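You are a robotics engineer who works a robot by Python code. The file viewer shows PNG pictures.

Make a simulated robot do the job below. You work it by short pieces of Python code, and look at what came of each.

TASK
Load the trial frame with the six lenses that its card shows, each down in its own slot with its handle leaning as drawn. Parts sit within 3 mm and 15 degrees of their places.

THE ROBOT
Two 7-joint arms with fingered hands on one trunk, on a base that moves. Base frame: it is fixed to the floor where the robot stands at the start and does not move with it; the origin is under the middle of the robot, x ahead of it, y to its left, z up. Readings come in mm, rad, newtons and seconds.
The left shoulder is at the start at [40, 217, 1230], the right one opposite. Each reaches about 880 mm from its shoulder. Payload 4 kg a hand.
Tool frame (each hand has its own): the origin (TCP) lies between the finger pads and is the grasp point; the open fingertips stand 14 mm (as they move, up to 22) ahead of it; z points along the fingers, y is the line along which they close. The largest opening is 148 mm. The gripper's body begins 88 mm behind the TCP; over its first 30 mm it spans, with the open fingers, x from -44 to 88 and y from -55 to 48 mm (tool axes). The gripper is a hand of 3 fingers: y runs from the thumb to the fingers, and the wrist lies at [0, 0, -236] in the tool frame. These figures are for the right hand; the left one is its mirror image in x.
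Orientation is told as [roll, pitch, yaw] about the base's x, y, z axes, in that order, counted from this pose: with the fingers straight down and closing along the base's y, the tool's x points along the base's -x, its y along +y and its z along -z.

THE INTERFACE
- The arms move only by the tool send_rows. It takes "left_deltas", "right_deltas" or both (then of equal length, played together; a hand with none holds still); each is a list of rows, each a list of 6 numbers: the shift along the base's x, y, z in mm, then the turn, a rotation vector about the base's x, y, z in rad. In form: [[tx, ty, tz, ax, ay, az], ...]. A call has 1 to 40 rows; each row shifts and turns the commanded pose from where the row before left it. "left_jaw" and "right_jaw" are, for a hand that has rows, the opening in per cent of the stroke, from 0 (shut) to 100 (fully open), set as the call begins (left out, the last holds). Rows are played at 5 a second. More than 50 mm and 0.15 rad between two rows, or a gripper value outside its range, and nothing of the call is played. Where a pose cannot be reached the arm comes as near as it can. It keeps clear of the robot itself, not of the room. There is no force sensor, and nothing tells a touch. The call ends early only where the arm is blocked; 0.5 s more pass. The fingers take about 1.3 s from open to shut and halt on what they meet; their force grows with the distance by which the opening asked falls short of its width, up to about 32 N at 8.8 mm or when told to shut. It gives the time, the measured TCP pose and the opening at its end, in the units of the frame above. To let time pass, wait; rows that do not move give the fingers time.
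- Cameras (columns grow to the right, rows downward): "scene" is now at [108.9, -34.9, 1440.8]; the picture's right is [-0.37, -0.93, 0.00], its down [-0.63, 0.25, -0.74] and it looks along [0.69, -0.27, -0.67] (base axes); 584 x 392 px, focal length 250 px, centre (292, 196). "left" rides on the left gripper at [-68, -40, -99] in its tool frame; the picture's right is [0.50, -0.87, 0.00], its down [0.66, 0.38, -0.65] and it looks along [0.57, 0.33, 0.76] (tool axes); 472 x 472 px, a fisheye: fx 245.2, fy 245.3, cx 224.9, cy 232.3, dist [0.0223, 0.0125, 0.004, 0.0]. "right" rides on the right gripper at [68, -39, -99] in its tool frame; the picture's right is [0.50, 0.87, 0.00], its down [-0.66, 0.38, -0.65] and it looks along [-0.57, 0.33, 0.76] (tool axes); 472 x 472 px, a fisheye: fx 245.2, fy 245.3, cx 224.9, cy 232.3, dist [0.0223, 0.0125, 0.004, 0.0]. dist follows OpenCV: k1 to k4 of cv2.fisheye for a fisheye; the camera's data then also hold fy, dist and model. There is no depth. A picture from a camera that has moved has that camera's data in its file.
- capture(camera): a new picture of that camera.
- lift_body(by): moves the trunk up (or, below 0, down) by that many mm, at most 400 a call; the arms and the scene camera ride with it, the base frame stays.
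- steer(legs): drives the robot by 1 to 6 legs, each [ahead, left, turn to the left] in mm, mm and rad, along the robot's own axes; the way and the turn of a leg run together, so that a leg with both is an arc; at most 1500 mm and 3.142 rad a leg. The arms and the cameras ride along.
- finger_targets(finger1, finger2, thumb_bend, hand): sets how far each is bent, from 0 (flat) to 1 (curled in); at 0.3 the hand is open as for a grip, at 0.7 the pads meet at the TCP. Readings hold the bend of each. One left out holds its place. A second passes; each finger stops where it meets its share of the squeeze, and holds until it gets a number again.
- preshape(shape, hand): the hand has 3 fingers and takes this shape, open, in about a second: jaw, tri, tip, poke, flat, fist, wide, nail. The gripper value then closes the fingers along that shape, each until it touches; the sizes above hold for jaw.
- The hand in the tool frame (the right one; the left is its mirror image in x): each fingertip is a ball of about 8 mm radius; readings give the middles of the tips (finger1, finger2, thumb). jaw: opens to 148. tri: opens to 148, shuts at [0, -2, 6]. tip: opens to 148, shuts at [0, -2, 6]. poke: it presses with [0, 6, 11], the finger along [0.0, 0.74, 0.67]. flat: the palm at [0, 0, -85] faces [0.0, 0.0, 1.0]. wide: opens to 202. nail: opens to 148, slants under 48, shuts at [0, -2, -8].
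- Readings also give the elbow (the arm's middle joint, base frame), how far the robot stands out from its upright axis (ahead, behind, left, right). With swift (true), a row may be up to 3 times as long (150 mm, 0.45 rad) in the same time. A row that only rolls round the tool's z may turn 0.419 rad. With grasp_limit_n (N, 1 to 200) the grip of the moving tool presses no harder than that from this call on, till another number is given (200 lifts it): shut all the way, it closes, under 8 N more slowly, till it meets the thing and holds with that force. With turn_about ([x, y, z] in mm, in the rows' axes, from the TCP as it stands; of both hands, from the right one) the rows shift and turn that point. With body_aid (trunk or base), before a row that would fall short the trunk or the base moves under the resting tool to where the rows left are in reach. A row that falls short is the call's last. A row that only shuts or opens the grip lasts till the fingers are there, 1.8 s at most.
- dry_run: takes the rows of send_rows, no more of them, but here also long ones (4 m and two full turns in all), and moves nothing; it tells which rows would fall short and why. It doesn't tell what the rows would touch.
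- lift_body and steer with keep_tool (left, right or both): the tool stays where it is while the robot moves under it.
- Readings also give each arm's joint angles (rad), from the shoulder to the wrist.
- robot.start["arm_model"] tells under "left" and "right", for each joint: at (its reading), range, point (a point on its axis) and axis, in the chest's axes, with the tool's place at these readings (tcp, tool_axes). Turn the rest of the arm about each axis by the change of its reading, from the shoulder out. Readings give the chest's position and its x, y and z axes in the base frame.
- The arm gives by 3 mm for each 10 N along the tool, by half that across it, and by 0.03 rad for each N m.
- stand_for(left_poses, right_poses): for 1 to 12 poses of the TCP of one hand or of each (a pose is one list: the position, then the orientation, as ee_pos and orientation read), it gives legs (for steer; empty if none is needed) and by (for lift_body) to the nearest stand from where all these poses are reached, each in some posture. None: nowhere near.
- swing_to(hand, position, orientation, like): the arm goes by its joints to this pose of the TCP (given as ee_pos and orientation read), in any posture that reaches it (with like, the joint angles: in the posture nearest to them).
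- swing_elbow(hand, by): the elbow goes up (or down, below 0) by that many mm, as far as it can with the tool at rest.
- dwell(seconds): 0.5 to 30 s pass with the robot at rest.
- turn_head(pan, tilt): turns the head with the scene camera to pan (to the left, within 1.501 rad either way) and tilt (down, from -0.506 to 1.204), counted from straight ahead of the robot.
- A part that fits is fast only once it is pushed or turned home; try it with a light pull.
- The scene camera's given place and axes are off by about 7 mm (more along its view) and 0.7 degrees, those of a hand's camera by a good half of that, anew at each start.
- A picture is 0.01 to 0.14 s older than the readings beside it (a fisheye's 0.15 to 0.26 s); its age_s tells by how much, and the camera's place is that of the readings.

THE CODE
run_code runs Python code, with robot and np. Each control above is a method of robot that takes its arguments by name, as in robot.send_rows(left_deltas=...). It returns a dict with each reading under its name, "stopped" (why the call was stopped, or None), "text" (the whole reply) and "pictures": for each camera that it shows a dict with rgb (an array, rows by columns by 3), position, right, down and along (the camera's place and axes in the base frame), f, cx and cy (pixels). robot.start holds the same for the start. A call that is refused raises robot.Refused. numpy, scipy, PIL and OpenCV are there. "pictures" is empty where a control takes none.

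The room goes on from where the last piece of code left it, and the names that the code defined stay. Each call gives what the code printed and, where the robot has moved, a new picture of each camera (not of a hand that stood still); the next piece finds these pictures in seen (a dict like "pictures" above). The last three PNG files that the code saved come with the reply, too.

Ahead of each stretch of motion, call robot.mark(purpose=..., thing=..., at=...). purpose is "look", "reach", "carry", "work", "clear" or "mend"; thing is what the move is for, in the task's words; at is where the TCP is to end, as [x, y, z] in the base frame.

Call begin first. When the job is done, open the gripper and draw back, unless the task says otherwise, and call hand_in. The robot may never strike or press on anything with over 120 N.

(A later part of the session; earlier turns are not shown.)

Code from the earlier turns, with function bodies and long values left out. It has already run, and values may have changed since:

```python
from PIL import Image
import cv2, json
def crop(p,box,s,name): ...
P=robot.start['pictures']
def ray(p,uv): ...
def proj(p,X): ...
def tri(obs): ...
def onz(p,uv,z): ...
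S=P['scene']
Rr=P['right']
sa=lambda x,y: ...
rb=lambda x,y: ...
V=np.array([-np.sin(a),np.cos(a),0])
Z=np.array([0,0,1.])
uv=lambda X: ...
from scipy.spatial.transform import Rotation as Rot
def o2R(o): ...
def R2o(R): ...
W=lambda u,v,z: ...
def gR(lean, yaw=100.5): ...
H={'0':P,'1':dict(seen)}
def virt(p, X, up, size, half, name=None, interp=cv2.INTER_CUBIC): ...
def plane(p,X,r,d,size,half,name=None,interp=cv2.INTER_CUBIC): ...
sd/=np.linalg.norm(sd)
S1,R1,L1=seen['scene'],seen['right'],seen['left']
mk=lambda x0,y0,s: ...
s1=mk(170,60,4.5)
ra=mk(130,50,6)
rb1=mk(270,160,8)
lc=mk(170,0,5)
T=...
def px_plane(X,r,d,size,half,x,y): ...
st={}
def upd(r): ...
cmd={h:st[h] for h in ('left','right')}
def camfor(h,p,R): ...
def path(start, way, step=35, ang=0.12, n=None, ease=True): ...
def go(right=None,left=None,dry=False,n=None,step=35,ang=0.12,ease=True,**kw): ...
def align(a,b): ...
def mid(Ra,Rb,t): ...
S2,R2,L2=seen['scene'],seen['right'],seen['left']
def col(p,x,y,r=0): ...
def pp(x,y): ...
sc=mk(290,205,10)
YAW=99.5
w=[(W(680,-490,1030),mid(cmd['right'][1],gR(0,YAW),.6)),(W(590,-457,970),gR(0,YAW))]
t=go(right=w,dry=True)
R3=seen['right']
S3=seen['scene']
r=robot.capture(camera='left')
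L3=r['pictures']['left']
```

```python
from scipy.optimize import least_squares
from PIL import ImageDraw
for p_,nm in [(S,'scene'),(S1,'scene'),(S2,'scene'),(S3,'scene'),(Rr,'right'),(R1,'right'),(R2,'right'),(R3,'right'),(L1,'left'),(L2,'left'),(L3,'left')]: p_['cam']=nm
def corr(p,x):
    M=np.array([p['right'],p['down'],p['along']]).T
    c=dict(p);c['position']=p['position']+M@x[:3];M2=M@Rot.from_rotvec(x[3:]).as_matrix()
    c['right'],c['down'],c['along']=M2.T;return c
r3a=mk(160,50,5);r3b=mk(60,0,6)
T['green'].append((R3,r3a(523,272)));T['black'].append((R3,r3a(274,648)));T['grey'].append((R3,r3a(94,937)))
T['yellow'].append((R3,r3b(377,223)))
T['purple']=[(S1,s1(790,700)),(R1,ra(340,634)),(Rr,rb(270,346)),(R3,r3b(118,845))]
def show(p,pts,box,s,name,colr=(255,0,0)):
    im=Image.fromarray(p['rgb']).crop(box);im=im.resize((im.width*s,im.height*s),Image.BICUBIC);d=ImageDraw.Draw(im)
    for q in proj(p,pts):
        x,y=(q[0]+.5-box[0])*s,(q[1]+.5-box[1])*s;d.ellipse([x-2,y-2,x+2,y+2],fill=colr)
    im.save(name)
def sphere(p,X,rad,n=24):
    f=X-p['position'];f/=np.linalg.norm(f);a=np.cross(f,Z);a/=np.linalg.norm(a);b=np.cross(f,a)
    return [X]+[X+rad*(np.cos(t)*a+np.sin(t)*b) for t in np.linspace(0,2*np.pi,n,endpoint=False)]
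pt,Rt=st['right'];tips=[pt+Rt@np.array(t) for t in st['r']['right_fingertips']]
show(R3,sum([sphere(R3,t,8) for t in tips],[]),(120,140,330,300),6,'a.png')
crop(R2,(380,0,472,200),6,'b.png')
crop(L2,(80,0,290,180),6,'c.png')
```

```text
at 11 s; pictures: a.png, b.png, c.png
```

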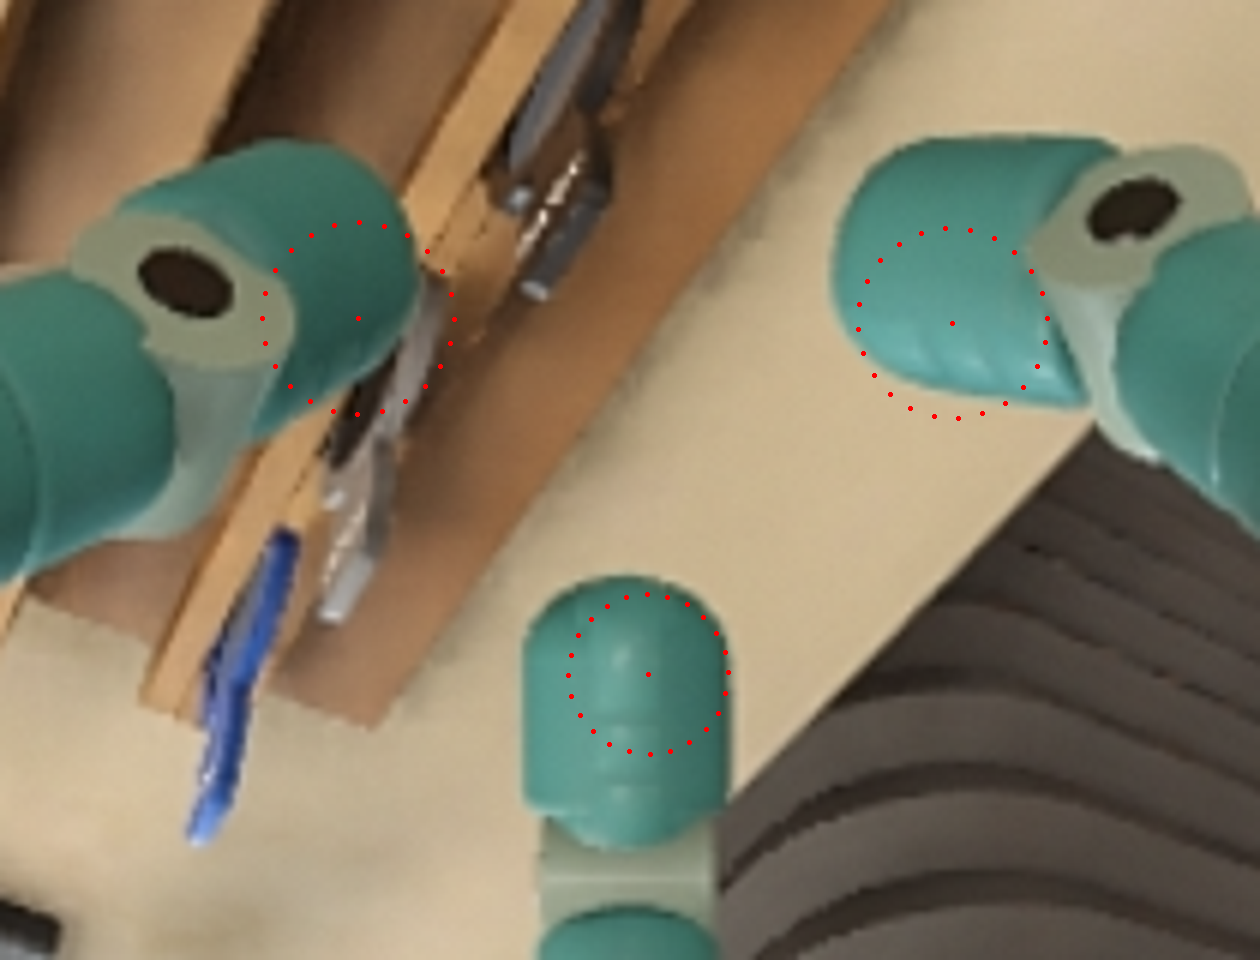

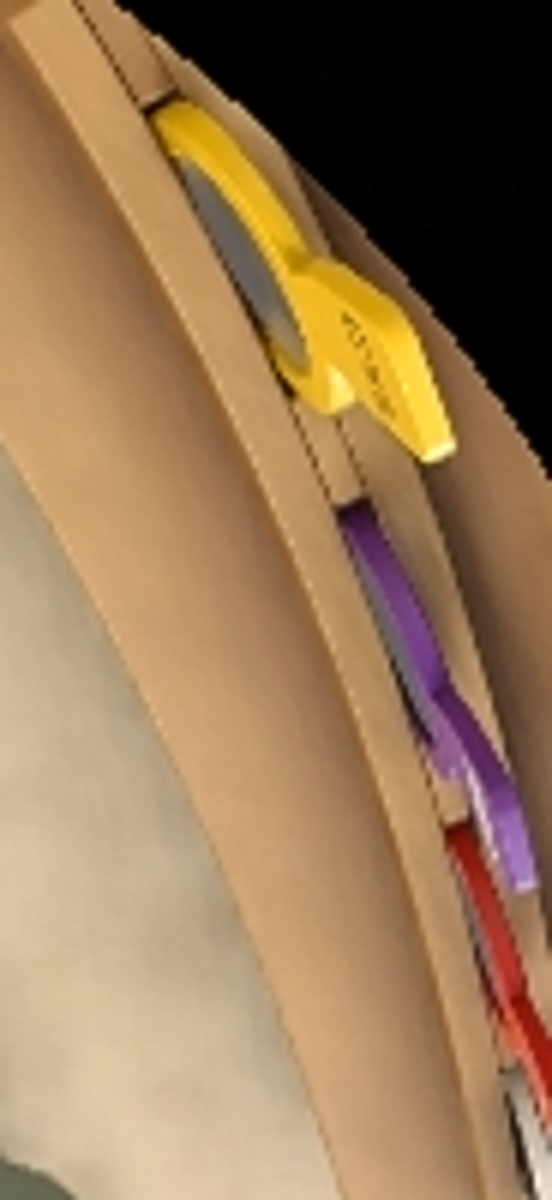

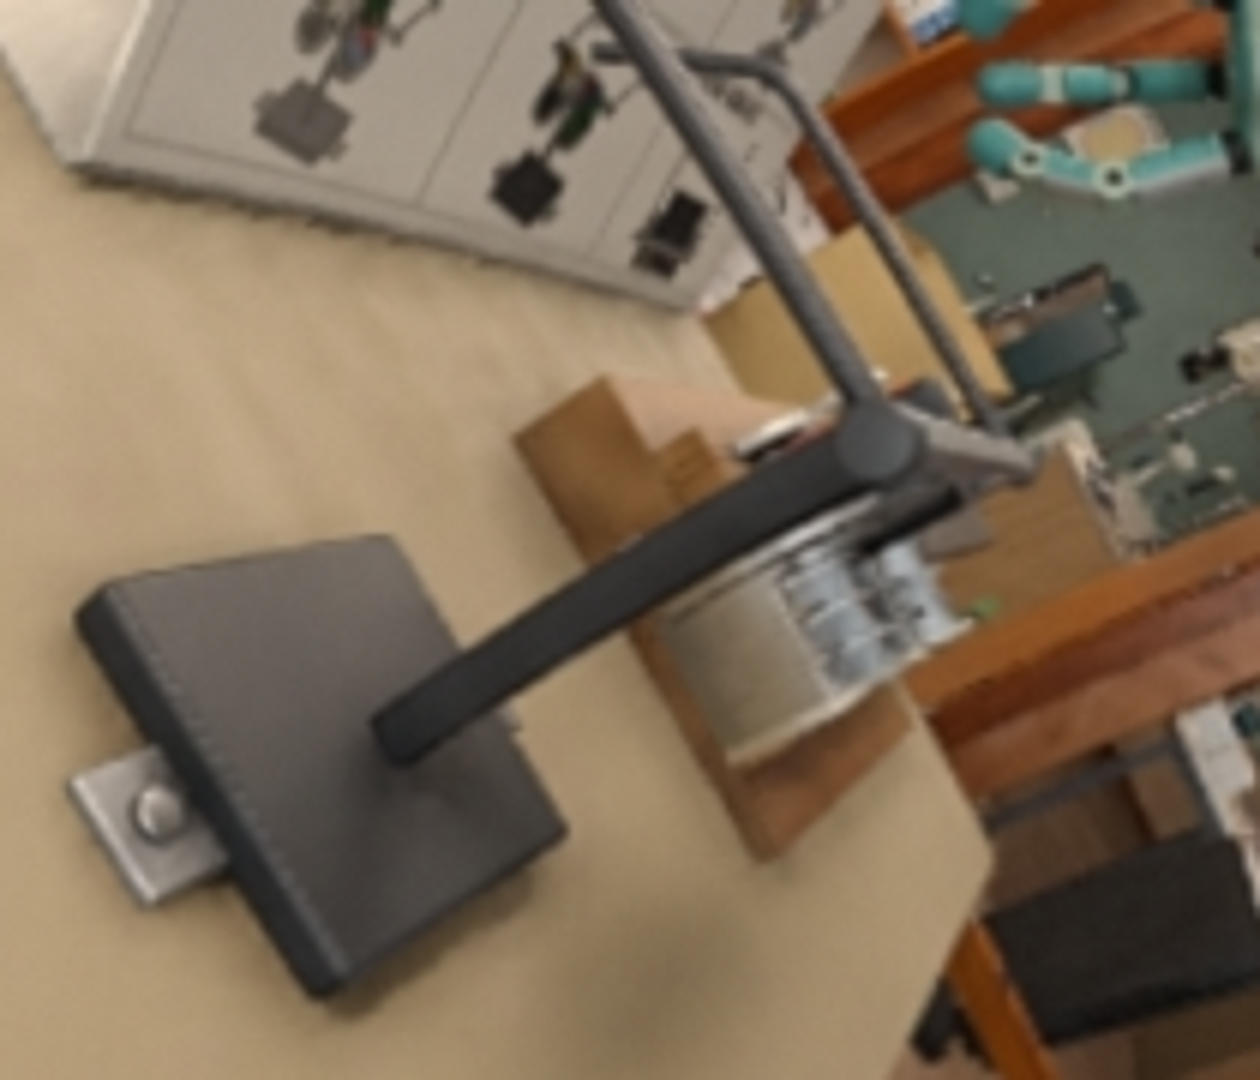

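```python
r2b=mk(380,0,6);l2c=mk(80,0,6);r3t=mk(120,140,6)
T['yellow'].append((R2,r2b(422,378)))
T['ysl']=[(R2,r2b(158,104)),(R3,r3b(617,58))]
T['psl']=[(R2,r2b(352,507)),(R3,r3b(387,553))]
T['rsl']=[(R2,r2b(457,825)),(R3,r3b(247,972))]
T['blue'].append((R3,r3t(212,808)))
T['screwL'].append((L2,l2c(158,808)))
T['barLend']=[(L2,l2c(878,447)),(L1,lc(213,631)),(R1,rb1(787,657)),(S1,s1(66,941)),(Rr,rb(928,484))]
T['sheetBL'].append((L2,l2c(78,168)));T['sheetBR'].append((L2,l2c(690,308)));T['sheetBR'].append((R2,(247,34)))
T['rackFLtop']=[(R3,r3t(372,727)),(R1,ra(948,478)),(Rr,rb(583,167))]
T['rackFRtop']=[(R3,(314,75.5)),(R1,ra(285,76)),(Rr,rb(187,54)),(S1,s1(994,897))]
T['rackFL']=[(S1,s1(626,1026)),(L1,lc(888,426)),(L2,l2c(765,862))]
T['baseBL']=[(L2,l2c(103,587)),(L1,lc(240,380))]
T['baseBR']=[(L2,l2c(388,536)),(L1,lc(483,258)),(R1,rb1(222,318))]
T['baseFR']=[(L2,l2c(566,826)),(R1,rb1(392,125)),(S1,s1(385,1026))]
T['baseFL']=[(L2,l2c(340,985)),(R1,rb1(608,290)),(S1,s1(199,1085))]
T['icon5']=[(R2,pp(258,420)),(R1,proj(R1,px_plane(W(860,-450,940),-V,sd,(1300,900),170,605,222))[0]),(S1,s1(630,449))]
T['six']=[(R2,pp(333,405)),(R1,proj(R1,px_plane(W(860,-450,940),-V,sd,(1300,900),170,672,208))[0]),(S1,s1(652,443))]
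T['lens6']=[(R2,pp(533,545)),(R1,proj(R1,px_plane(W(860,-450,940),-V,sd,(1300,900),170,852,329))[0]),(S1,s1(716,471))]
T['tblFR']=[(R1,(166,3.5)),(L2,l2c(992,857)),(S1,(431,280)),(Rr,(104,139))]
fixed=[(R3,tips[2],r3t(325,275),(1.2,3)),(R3,tips[0],r3t(924,275),(1.2,3)),(R3,tips[1],r3t(627,660),(.6,2))]
def BA(T,fixed,verbose=True):
    names=list(T);X0=np.array([tri(T[k])[0] for k in names])
    views={id(p):p for o in T.values() for p,_ in o};views.update({id(f[0]):f[0] for f in fixed});vid=list(views)
    ci={'scene':0,'right':1,'left':2}
    def cams(x):
        out={}
        for j,i in enumerate(vid):
            p=views[i];out[i]=corr(corr(p,x[6*ci[p['cam']]:6*ci[p['cam']]+6]),x[18+6*j:24+6*j])
        return out
    nv=18+6*len(vid)
    sig=np.r_[[5,5,7,.009,.009,.009],[3,3,4,.005,.005,.005]*2,np.concatenate([[2,2,.5,.002,.002,.002] if views[i] is Rr or views[i] is S else [.4,.4,.4,.0015,.0015,.0015] for i in vid])]
    def res(x):
        C=cams(x);X=x[nv:].reshape(-1,3);out=[x[:nv]/sig]
        for k,Xk in zip(names,X):
            for p,q in T[k]: out.append((proj(C[id(p)],Xk)[0]-q)/.5)
        for p,Xk,q,s in fixed: out.append((proj(C[id(p)],Xk)[0]-q)/np.array(s))
        return np.concatenate(out)
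    sol=least_squares(res,np.r_[np.zeros(nv),X0.ravel()],loss='soft_l1',f_scale=1.5,x_scale=np.r_[sig,np.ones(X0.size)],max_nfev=40)
    x=sol.x;C=cams(x);X=dict(zip(names,x[nv:].reshape(-1,3)))
    mount={k:x[6*i:6*i+6] for k,i in ci.items()}
    if verbose:
        for k in mount: print(k,mount[k][:3].round(1),np.degrees(mount[k][3:]).round(2))
        for k in names: print(k,uv(X[k]),[round(float(np.linalg.norm(proj(C[id(p)],X[k])[0]-q)),1) for p,q in T[k]])
        for p,Xk,q,s in fixed: print('fix',(proj(C[id(p)],Xk)[0]-q).round(1))
    return mount,X,C
mount,XX,CC=BA(T,fixed)
```

```text
scene [ 0.7 -1.2  2. ] [-0.17  0.65 -0.97]
right [1.4 2.8 6.1] [-0.14  0.18 -0.04]
left [-1.4  2.5 -3.8] [-0.33 -0.17 -0.02]
barL [630.6 -55.1 986.8] [0.4, 0.2, 0.2, 0.1]
barR [ 626.2 -210.8  987.6] [1.2, 0.2, 0.5, 0.1]
screwL [645.7 -72.4 862.2] [1.6, 0.4, 0.8, 0.7]
screwR [ 641.2 -197.1  860.2] [0.6, 0.4, 0.5, 0.3]
tipL [757.3 -66.9 953. ] [0.1, 0.2, 0.7]
blue [ 595.5 -339.4  929.9] [0.7, 0.5, 0.9, 0.9, 0.4]
grey [ 593.4 -395.   931.7] [0.4, 0.7, 0.4, 0.4, 0.2]
black [ 592.4 -451.5  931.7] [0.1, 0.2, 0.5, 0.3, 0.2]
green [ 591.4 -506.8  933.2] [0.6, 0.0, 0.3, 0.1]
white [ 675.  -341.6  956.4] [0.6, 0.4, 0.5, 0.4]
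red [ 672.6 -397.2  955.2] [0.6, 0.1, 0.1, 0.3]
yellow [ 665.2 -508.9  956.9] [0.4, 0.8, 0.5, 0.5, 0.8]
rackFL [ 560.  -304.8  860.1] [0.4, 0.3, 0.2]
sheetBL [ 790.2 -168.8  858.4] [1.1, 2.8, 0.7, 0.2, 0.4]
sheetBR [ 775.4 -585.6  864.1] [0.5, 0.2, 0.1, 0.2, 0.2]
purple [ 671.  -453.6  956.6] [0.6, 0.3, 0.2, 0.2]
ysl [ 667.3 -528.   910. ] [0.3, 0.2]
psl [ 669.  -472.   910.2] [0.4, 0.3]
rsl [ 670.9 -414.9  908.3] [0.3, 0.2]
barLend [630.7 -50.8 986.6] [0.1, 0.3, 0.7, 0.4, 0.2]
rackFLtop [ 561.4 -303.4  868.1] [0.6, 0.3, 2.0]
rackFRtop [ 554.6 -543.1  865.8] [0.1, 0.1, 0.6, 0.3]
baseBL [683.6 -86.7 866.3] [0.1, 0.2]
baseBR [ 680.8 -183.8  867.5] [0.1, 0.5, 0.6]
baseFR [ 604.3 -182.   867.9] [0.1, 0.1, 0.3]
baseFL [606.2 -83.4 865.3] [0.5, 0.5, 0.8]
icon5 [ 865.6 -434.8 1012.4] [0.2, 0.3, 0.2]
six [ 866.7 -451.2 1015.3] [0.1, 0.5, 0.5]
lens6 [ 851.1 -495.   990.3] [0.3, 0.7, 0.1]
tblFR [ 468.7 -610.1  855.4] [0.5, 0.9, 0.5, 1.0]
fix [-0.8 -1.2]
fix [ 3.1 -0.3]
fix [-0.1 -2.3]
at 11 s; pictures: none, as the robot has not moved
```

```python
def cc(p,name=None): return corr(p,mount[name or p['cam']])
C3=CC[id(R3)];C2=CC[id(R2)]
for k,q,z in [('y slot R',r3b(617,58),909.5),('y slot L',r3b(443,417),909.5),('y slot Ra',r3b(598,48),909.5),('y slot Rb',r3b(637,68),909.5),('p slot L',r3b(272,870),909.5),
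  ('g top a',r3a(550,203),932),('g top b',r3a(573,228),932),('g top c',r3a(497,338),932),('g top d',r3a(467,315),932),
  ('k top a',r3a(297,590),932),('k top b',r3a(312,603),932),('k top c',r3a(252,703),932),('k top d',r3a(233,690),932),
  ('y top a',r3b(402,118),957),('y top b',r3b(440,125),957),('y top c',r3b(355,332),957),('y top d',r3b(318,315),957),
  ('k slot R',r3a(329,400),884.5),('g slot R',r3a(535,88),884.5),('g slot L',r3a(392,312),884.5)]:
    print(k,uv(onz(C3,q,z)))
a2=np.radians(8.7);U2=np.array([np.cos(a2),np.sin(a2),0]);V2=np.array([-np.sin(a2),np.cos(a2),0])
def grid(im,half,stepmm=10,name='a.png'):
    im=Image.fromarray(im);d=ImageDraw.Draw(im);w,h=im.size;s=w/2/half
    for k in range(-30,31):
        x=w/2+k*stepmm*s;y=h/2+k*stepmm*s
        d.line([x,0,x,h],fill=(255,255,255) if k else (255,0,0),width=1);d.line([0,y,w,y],fill=(255,255,255) if k else (255,0,0),width=1)
    im.save(name)
grid(plane(C3,W(665.2-2,-509,910),-V2,-Z,(800,1100),40),40,10,'a.png')
grid(plane(CC[id(Rr)],W(670,-425,925),-V2,-Z,(1400,600),120),120,10,'b.png')
```

```text
y slot R [ 667.3 -528.1  909.5]
y slot L [ 668.7 -487.9  909.5]
y slot Ra [ 669.5 -528.3  909.5]
y slot Rb [ 665.1 -528.   909.5]
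p slot L [ 670.7 -430.6  909.5]
g top a [ 592.8 -514.8  932. ]
g top b [ 589.2 -513.8  932. ]
g top c [ 589.5 -498.8  932. ]
g top d [ 593.7 -499.4  932. ]
k top a [ 593.6 -460.2  932. ]
k top b [ 591.2 -459.4  932. ]
k top c [ 591.  -443.1  932. ]
k top d [ 594.1 -443.7  932. ]
y top a [ 666.5 -516.2  957. ]
y top b [ 663.7 -516.7  957. ]
y top c [ 663.8 -500.7  957. ]
y top d [ 667.  -500.9  957. ]
k slot R [ 594.5 -470.5  884.5]
g slot R [ 592.9 -526.4  884.5]
g slot L [ 593.2 -487.3  884.5]
at 11 s; pictures: a.png, b.png
```

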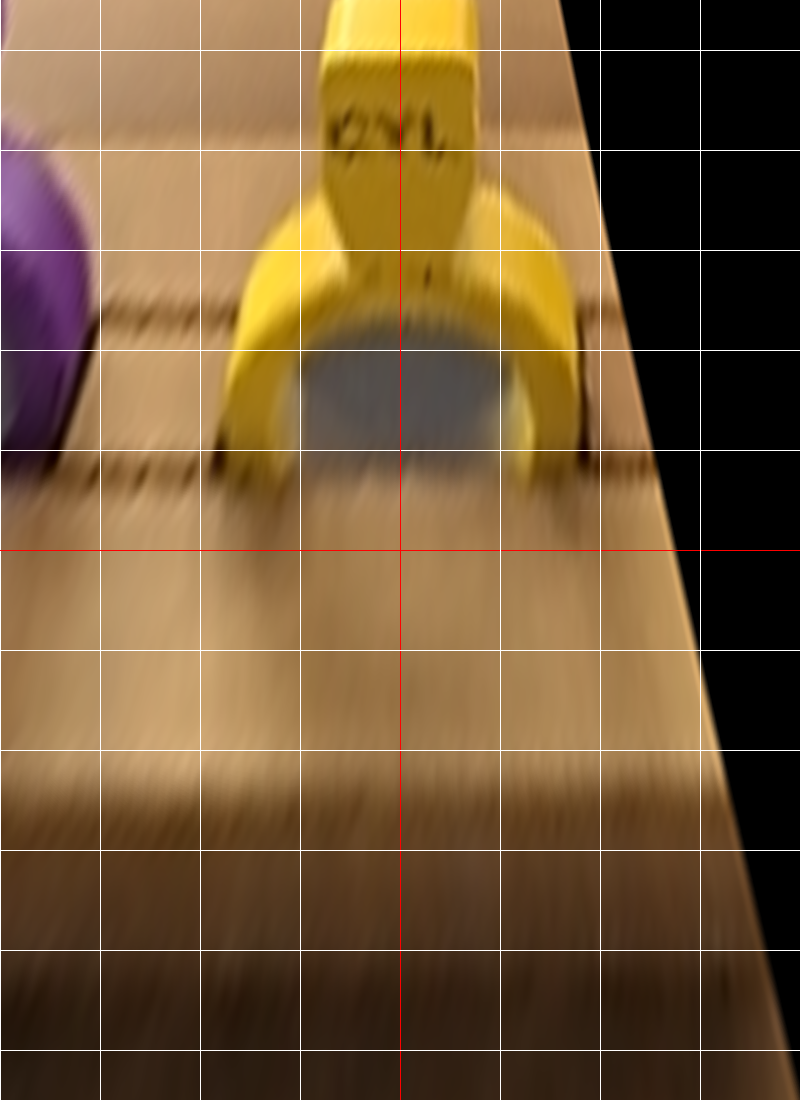

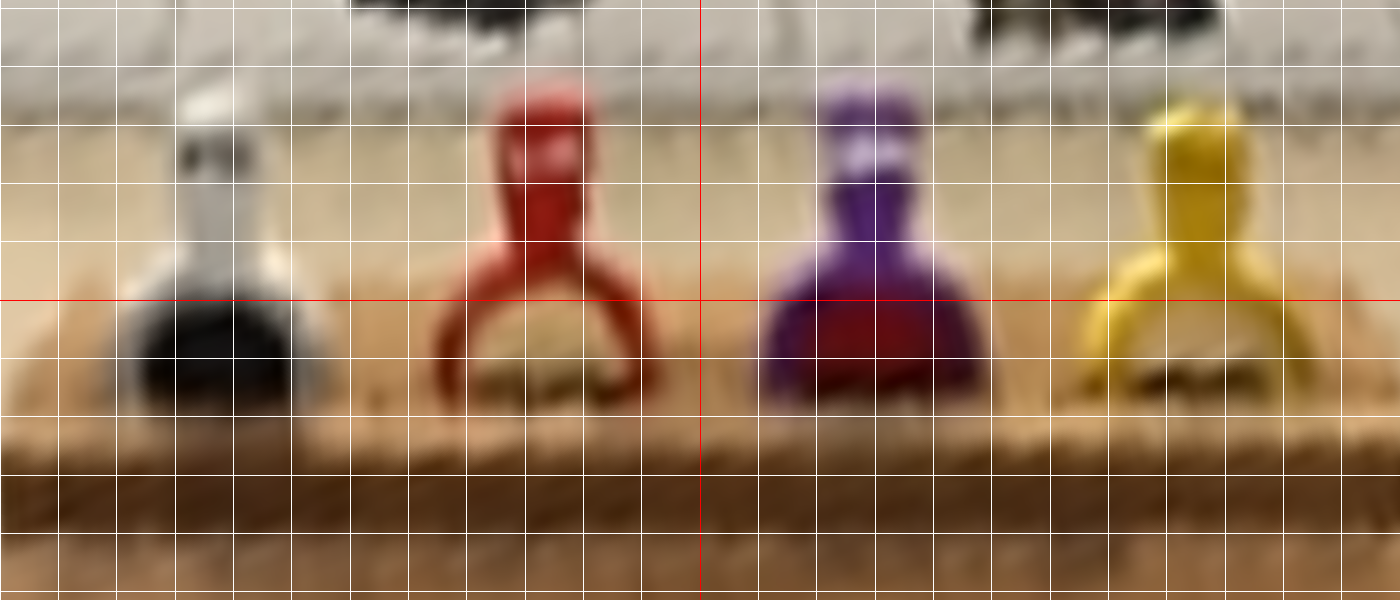

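```python
a2=np.radians(8.9);U2=np.array([np.cos(a2),np.sin(a2),0]);V2=np.array([-np.sin(a2),np.cos(a2),0]);YAW=98.9
O=(XX['barL']+XX['barR'])/2;O[2]=0
F=lambda a,b,z:O+a*U2+b*V2+z*Z
fr=lambda X:np.round([(X-O)@U2,(X-O)@V2,X[2]],1)
print({k:fr(XX[k]) for k in ['barL','barR','barLend','baseBL','baseBR','baseFL','baseFR','screwL','screwR']})
CL=CC[id(L2)];print(fr(CL['position']))
Ls=[robot.capture(camera='left')['pictures']['left'] for i in range(6)]
CL=dict(CL);CL['rgb']=np.mean([q['rgb'] for q in Ls],0).astype(np.uint8)
grid(plane(CL,F(-15,54,960),-U2,-Z,(1000,1000),40),40,10,'a.png')
grid(plane(CC[id(Rr)],F(-5,0,960),-V2,-Z,(1400,800),90),90,10,'b.png')
S['cam']='scene'
grid(plane(cc(S),F(-5,0,960),-V2,-Z,(1400,800),90),90,10,'c.png')
```

```text
{'barL': array([  0. ,  77.9, 986.8]), 'barR': array([ -0. , -77.9, 987.6]), 'barLend': array([ -0. ,  82.2, 986.6]), 'baseBL': array([ 53.8,  47.7, 866.3]), 'baseBR': array([ 53.8, -49.4, 867.5]), 'baseFL': array([-23.6,  48.8, 865.3]), 'baseFR': array([-22.7, -49.8, 867.9]), 'screwL': array([ 15.6,  61. , 862.2]), 'screwR': array([ 14.6, -63.8, 860.2])}
[ -19.   252.1 1011.9]
at 11 s; pictures: a.png, b.png, c.png
```

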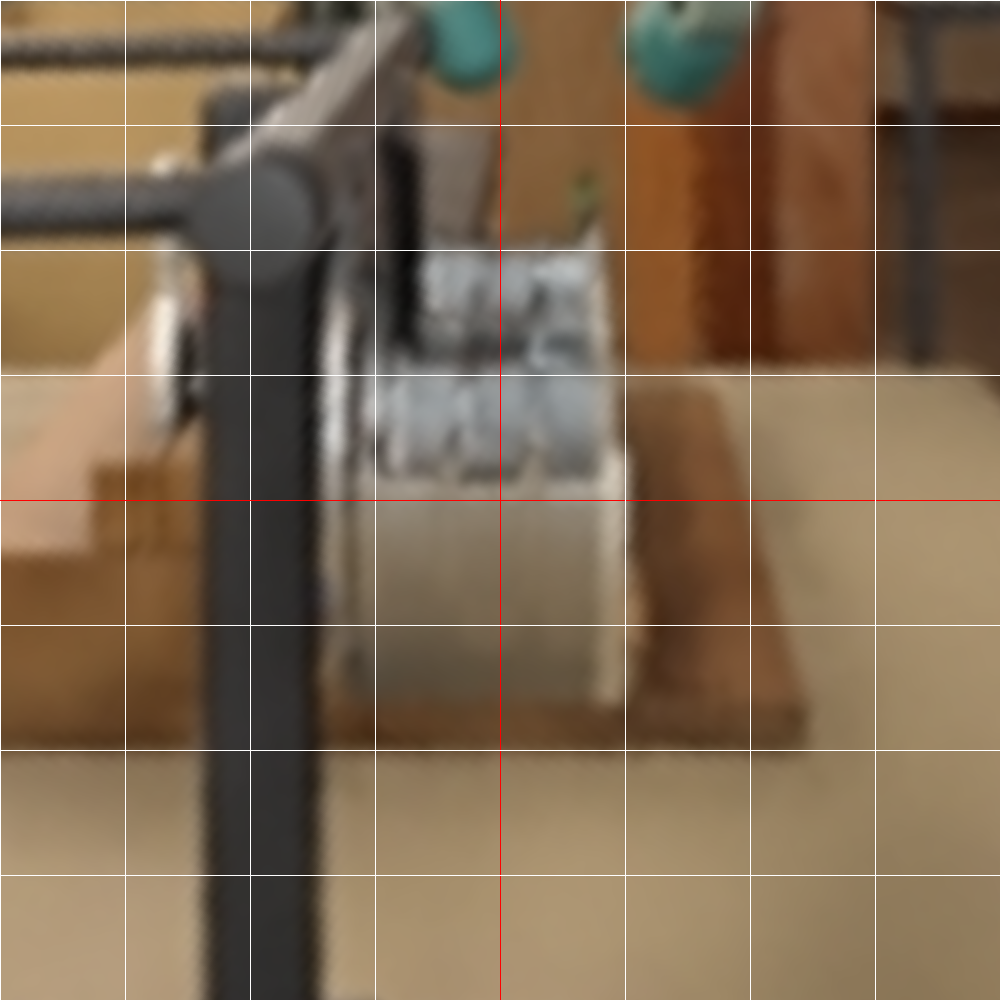

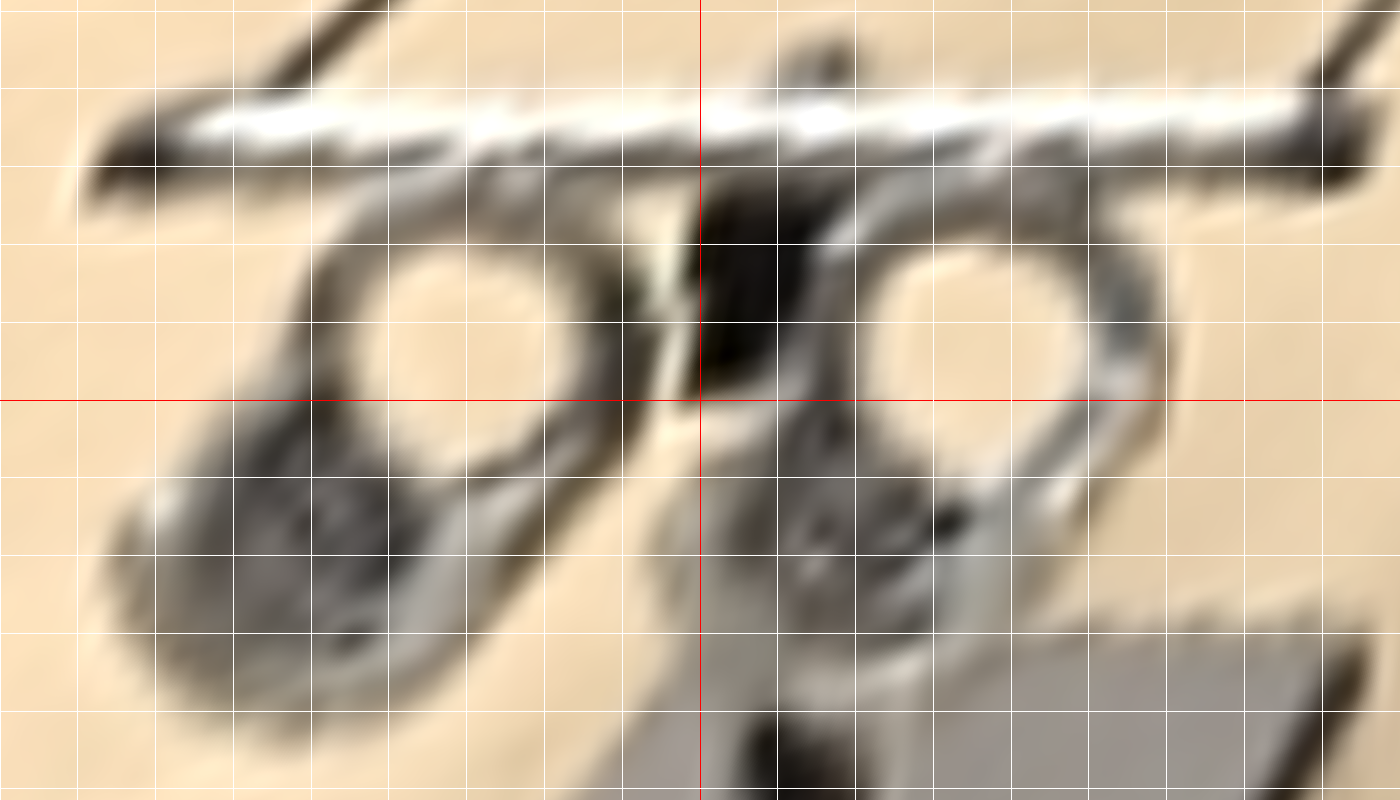

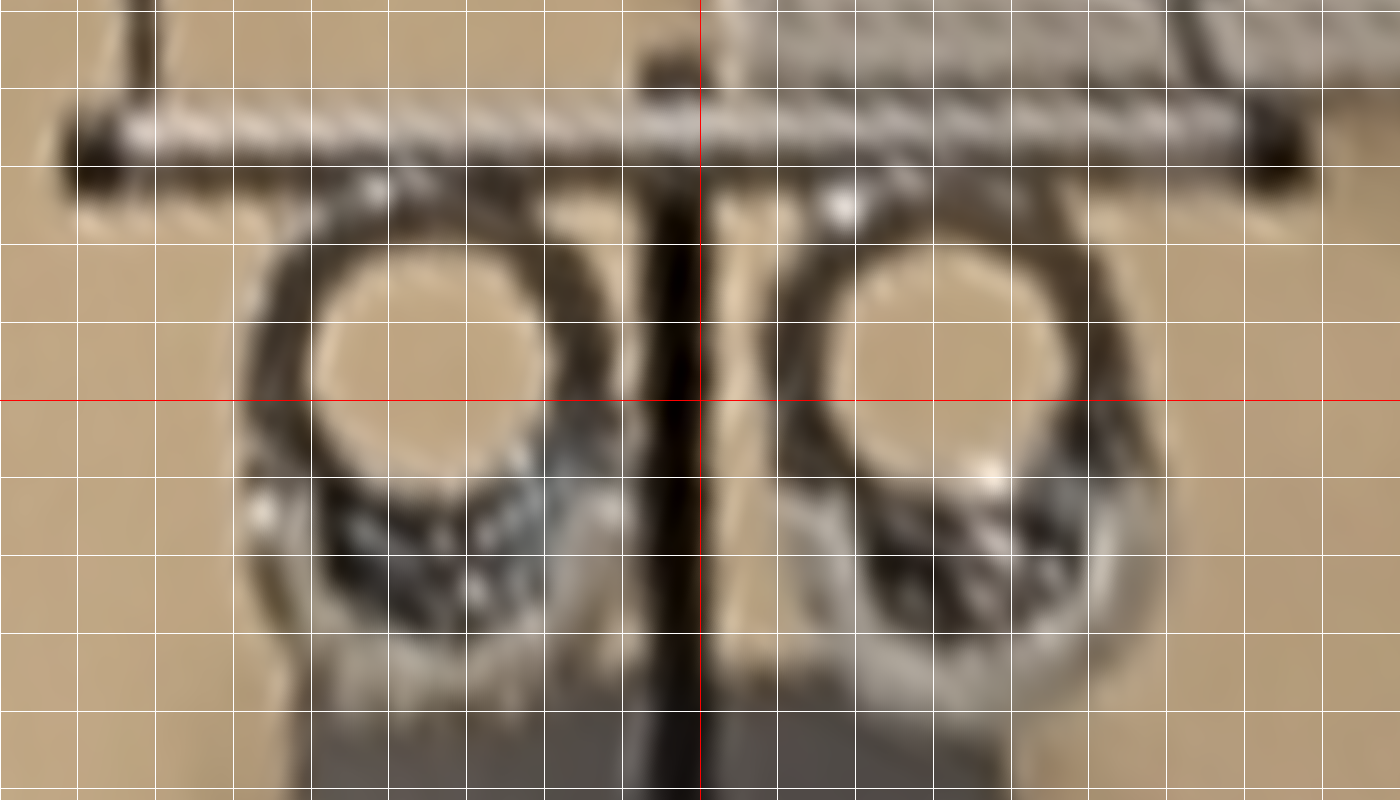

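```python
MT={}
for h in('left','right'):
    ref=P[h];p0=np.array(robot.start[h+'_ee_pos']);Q0=o2R(robot.start[h+'_orientation'])
    MT[h]=(Q0.T@(ref['position']-p0),Q0.T@np.array([ref['right'],ref['down'],ref['along']]).T);print(h,MT[h][0].round(2),MT[h][1].T.round(4))
def tcp_of(p,h='right'):
    M=np.array([p['right'],p['down'],p['along']]).T;Q=Rot.from_matrix(M@MT[h][1].T).as_matrix();return p['position']-Q@MT[h][0],Q
def rerr(Ra,Rb): return np.degrees(np.array([U2,V2,Z])@Rot.from_matrix(Ra@Rb.T).as_rotvec()).round(2)
for q in (R2,R3,robot.capture(camera='right')['pictures']['right']):
    p_,Q=tcp_of(q);print(uv(p_),rerr(Q,gR(0,99.5)))
print(uv(tcp_of(L2,'left')[0]),uv(tcp_of(Ls[-1],'left')[0]),uv(st['left'][0]),uv(cmd['left'][0]))
print(st['r'].keys())
```

```text
left [ -68.1   -40.9  -100.15] [[ 0.5009 -0.8655 -0.002 ]
 [ 0.6554  0.3807 -0.6524]
 [ 0.5653  0.3254  0.7579]]
right [  68.36  -39.07 -100.62] [[ 4.994e-01  8.665e-01  5.000e-04]
 [-6.563e-01  3.786e-01 -6.527e-01]
 [-5.657e-01  3.256e-01  7.577e-01]]
[ 789.7 -543.4 1034.2] [ 17.76 -20.05 -77.69]
[ 589.3 -454.6  969.9] [-0.06  0.35 -0.09]
[ 589.3 -454.6  969.9] [-0.06  0.35 -0.09]
[562.9  10.3 961.6] [562.9  10.6 961.5] [562.2  13.3 964.4] [561.6  10.5 964.3]
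dict_keys(['stopped', 'text', 't', 'left_ee_pos', 'left_orientation', 'left_finger_gap', 'left_shape', 'left_bend', 'left_fingertips', 'left_joint angles', 'left_elbow', 'right_ee_pos', 'right_orientation', 'right_finger_gap', 'right_shape', 'right_bend', 'right_fingertips', 'right_joint angles', 'right_elbow', "right joints allow a turn about the tool's z of", 'trunk travel left (down, up)', 'robot x, y, heading', 'stands out', 'chest position', 'chest axes', 'head pan, tilt', 'pictures'])
at 11 s; pictures: none, as the robot has not moved
```

```python
r=robot.dwell(seconds=0.5);upd(r);print(uv(st['right'][0]),rerr(st['right'][1],gR(0,99.5)),uv(st['left'][0]),r['right_joint angles'],r['chest position'])
q=robot.capture(camera='right')['pictures']['right'];print(uv(tcp_of(q)[0]),st['right'][1].T@(q['position']-st['right'][0]))
q=robot.capture(camera='left')['pictures']['left'];print(uv(tcp_of(q,'left')[0]),st['left'][1].T@(q['position']-st['left'][0]))
```

```text
[ 588.2 -456.4  973. ] [-0.    0.29 -0.15] [562.2  13.3 964.4] [-0.843, 2.183, 0.48, 2.103, -1.742, 1.162, 0.581] [210.5, -71.9, 1229.5]
[ 589.6 -454.4  970. ] [ 66.25521455 -40.59322055 -97.60418531]
[562.9  10.6 961.5] [-68.7240848  -38.58577251 -96.77762308]
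at 12 s; pictures: scene
```

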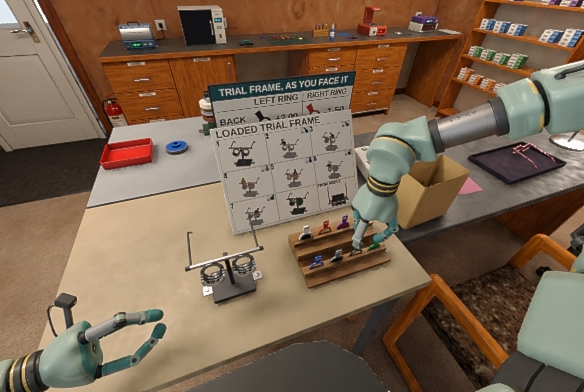

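```python
data=[('right',[639.0,-333.0,1230.7],[0.0,-0.003,0.179],R1),('right',[873.8,-391.2,1036.3],[-0.079,-0.424,0.374],R2),('right',r['right_ee_pos'],r['right_orientation'],R3),('right',robot.start['right_ee_pos'],robot.start['right_orientation'],Rr),
('left',[643.6,37.0,1236.5],[0.001,0,0.183],L1),('left',r['left_ee_pos'],r['left_orientation'],L2),('left',robot.start['left_ee_pos'],robot.start['left_orientation'],P['left'])]
for h,p_,o,q in data:
    Q=tcp_of(q,h)[1];print(h,(Q.T@(q['position']-np.array(p_))).round(1),rerr(o2R(o),Q))
```

```text
right [  68.3  -38.7 -101. ] [-0.14 -0.04 -0.19]
right [ 67.5 -38.7 -97.9] [-0.15  0.05 -0.08]
right [ 66.5 -40.2 -97.6] [ 0.06 -0.07 -0.06]
right [  68.4  -39.1 -100.6] [ 0. -0.  0.]
left [-69.8 -39.4 -99.6] [-0.14  0.03  0.  ]
left [-68.3 -38.4 -96.8] [-0.22 -0.17  0.13]
left [ -68.1  -40.9 -100.2] [-0.  0.  0.]
at 12 s; pictures: none, as the robot has not moved
```

```python
MT['right']=(np.array([67.8,-39.1,-99.1]),MT['right'][1]);MT['left']=(np.array([-68.4,-39.6,-98.9]),MT['left'][1])
pt,Rt=tcp_of(R3);print(uv(pt))
tipT=[np.array([.866,.5,0])*28.2+[0,0,6],np.array([-.866,.5,0])*28.2+[0,0,6],np.array([0,-1,0])*28.2+[0,0,6]]
tips=[pt+Rt@t for t in tipT]
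fixed=[(R3,tips[2],r3t(325,275),(1.2,3)),(R3,tips[0],r3t(924,275),(1.2,3)),(R3,tips[1],r3t(627,660),(.6,2))]
mount,XX,CC=BA(T,fixed)
C3=CC[id(R3)]
show(C3,sum([sphere(C3,t,8) for t in tips],[]),(120,140,330,300),6,'a.png')
```

```text
[ 589.3 -455.1  971.5]
scene [ 0.7 -1.4  2.5] [-0.15  0.6  -0.81]
right [0.4 2.2 6.9] [-0.26  0.22  0.09]
left [-1.8  1.4 -5. ] [-0.42 -0.28 -0.05]
barL [632.1 -54.5 987.1] [0.4, 0.2, 0.2, 0.1]
barR [ 627.6 -210.3  987.4] [1.2, 0.2, 0.5, 0.1]
screwL [647.2 -71.5 862.4] [1.6, 0.4, 0.8, 0.7]
screwR [ 642.7 -196.3  860.1] [0.6, 0.4, 0.4, 0.3]
tipL [758.9 -66.5 953.5] [0.1, 0.2, 0.7]
blue [ 596.7 -338.9  929.3] [0.7, 0.5, 0.9, 0.9, 0.4]
grey [ 594.6 -394.5  931.1] [0.4, 0.7, 0.3, 0.4, 0.2]
black [ 593.4 -451.   931.1] [0.1, 0.3, 0.6, 0.2, 0.2]
green [ 592.3 -506.2  932.5] [0.6, 0.1, 0.2, 0.1]
white [ 676.3 -341.2  955.9] [0.6, 0.4, 0.5, 0.4]
red [ 673.8 -396.9  954.6] [0.6, 0.1, 0.1, 0.3]
yellow [ 666.2 -508.4  955.9] [0.5, 0.9, 0.5, 0.6, 1.1]
rackFL [ 561.3 -304.1  859.7] [0.4, 0.3, 0.2]
sheetBL [ 791.7 -168.2  858.4] [1.1, 2.8, 0.7, 0.2, 0.4]
sheetBR [ 776.7 -585.3  862.9] [0.5, 0.3, 0.2, 0.2, 0.2]
purple [ 671.9 -453.3  956. ] [0.5, 0.3, 0.2, 0.2]
ysl [ 668.3 -527.5  908.4] [0.2, 0.1]
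psl [ 670.  -471.4  909.2] [0.4, 0.3]
rsl [ 671.8 -414.6  907.8] [0.4, 0.3]
barLend [632.2 -50.2 986.8] [0.1, 0.3, 0.7, 0.4, 0.2]
rackFLtop [ 562.7 -302.7  867.5] [0.6, 0.2, 1.9]
rackFRtop [ 555.4 -542.3  865.2] [0.1, 0.1, 0.5, 0.2]
baseBL [685.1 -86.  866.5] [0.1, 0.2]
baseBR [ 682.2 -183.   867.4] [0.1, 0.5, 0.6]
baseFR [ 605.8 -181.2  867.7] [0.1, 0.1, 0.3]
baseFL [607.8 -82.6 865.4] [0.5, 0.5, 0.8]
icon5 [ 866.7 -435.  1012.2] [0.1, 0.2, 0.2]
six [ 867.9 -451.3 1015.1] [0.1, 0.4, 0.5]
lens6 [ 852.3 -495.   989.8] [0.2, 0.6, 0.1]
tblFR [ 469.7 -609.3  854.1] [0.5, 0.9, 0.5, 1.0]
fix [-1.1 -0. ]
fix [ 0.7 -0.2]
fix [-0.4 -1.2]
at 12 s; pictures: a.png
```

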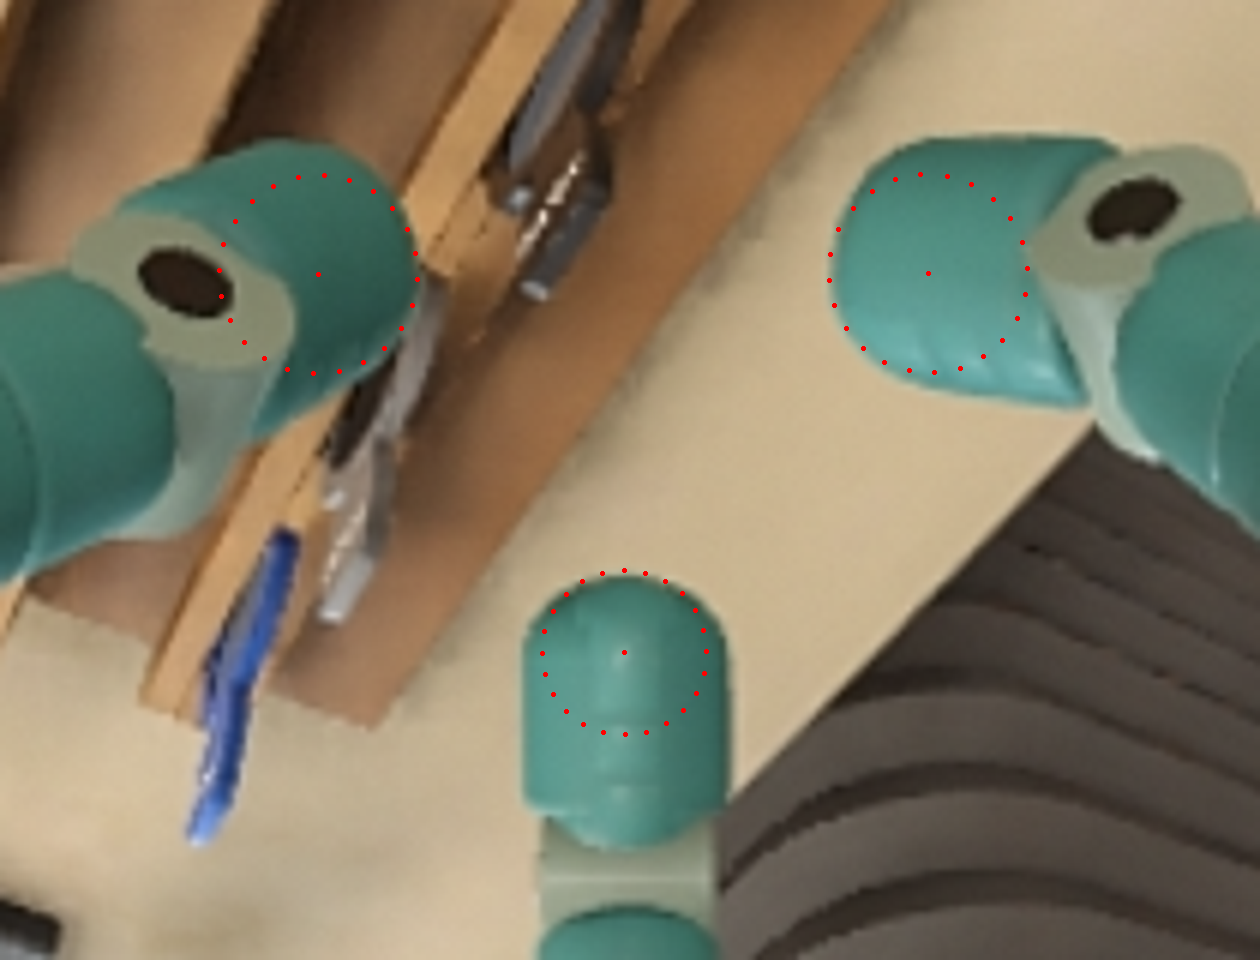

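```python
def rp(): 
    q=robot.capture(camera='right')['pictures']['right'];q['cam']='right';return q
def lp(n=1):
    qs=[robot.capture(camera='left')['pictures']['left'] for i in range(n)];q=dict(qs[-1]);q['cam']='left';q['rgb']=np.mean([a['rgb'] for a in qs],0).round().astype(np.uint8);return q
off=cmd['right'][0]-tcp_of(R3)[0]   # command minus true
print(uv(off))
tgt=XX['black']-2.9*U2+Z*(-0.1)
robot.mark(purpose='reach',thing='black lens',at=list(tgt))
r=go(right=[(tgt+off+Z*14,gR(0,YAW)),(tgt+off,gR(0,YAW))],step=12,right_jaw=18)
R4=rp();pt,Rt=tcp_of(R4);print(uv(pt),uv(tgt),rerr(Rt,gR(0,YAW)))
def hbox(c,Rm=np.eye(3)): return [c+Rm@(a*U2*2+b*V2*8) for a in(-1,1) for b in(-1,1)]+[c]
show(cc(R4),hbox(XX['black'])+hbox(XX['green'])+hbox(XX['grey'])+hbox(XX['yellow']),(130,80,330,300),6,'a.png')
```

```text
[ 0.7 -1.9 -1.5]
right n 6 at [ 590.2 -453.3  931.8] err [-1.1 -0.6  2.3] rot err deg [-0.16  0.46 -0.01] gap 27.7
[ 592.1 -453.1  930.4] [ 590.5 -450.9  931. ] [ 0.06  0.42 -0.07]
at 13 s; pictures: scene, right, a.png
```

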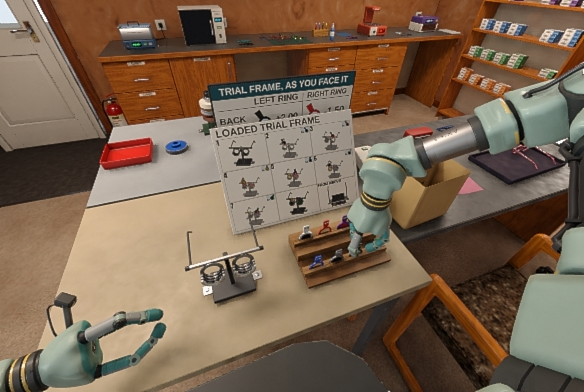

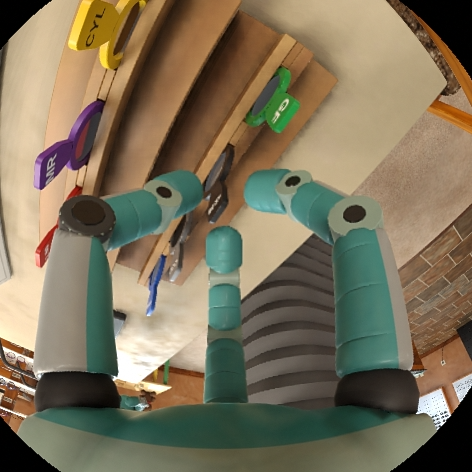

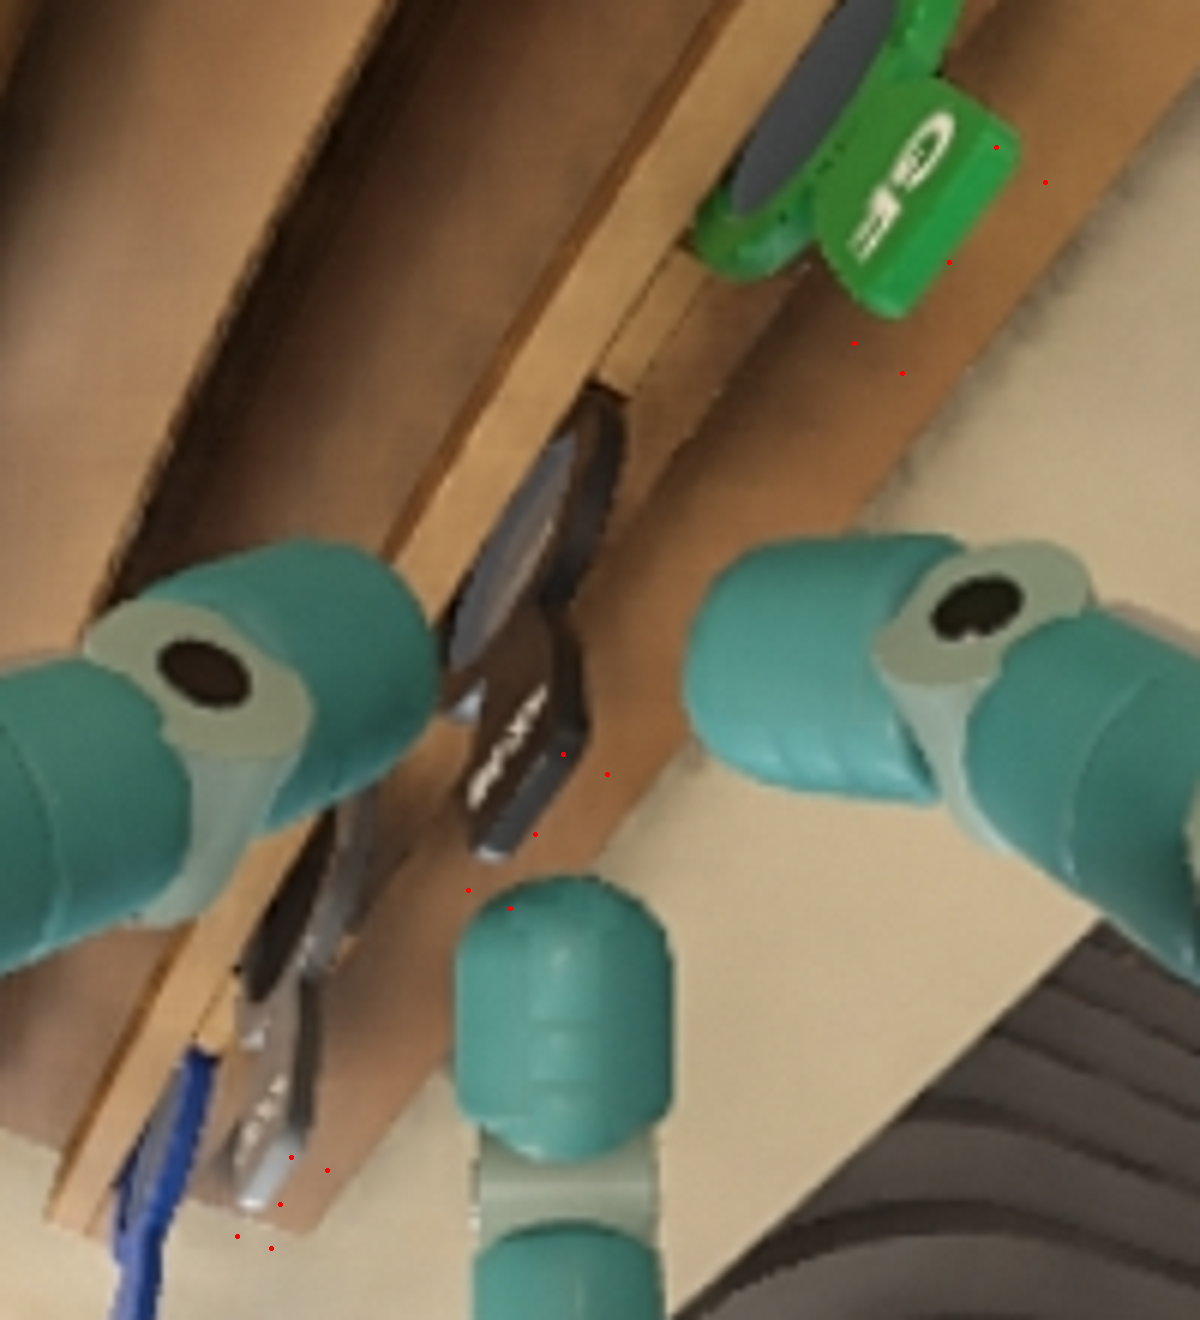

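```python
H['4']=dict(seen)
crop(R4,(20,0,160,280),4,'a.png');crop(R4,(190,20,350,170),6,'b.png');crop(R3,(190,20,350,170),6,'c.png')
```

```text
at 13 s; pictures: a.png, b.png, c.png
```

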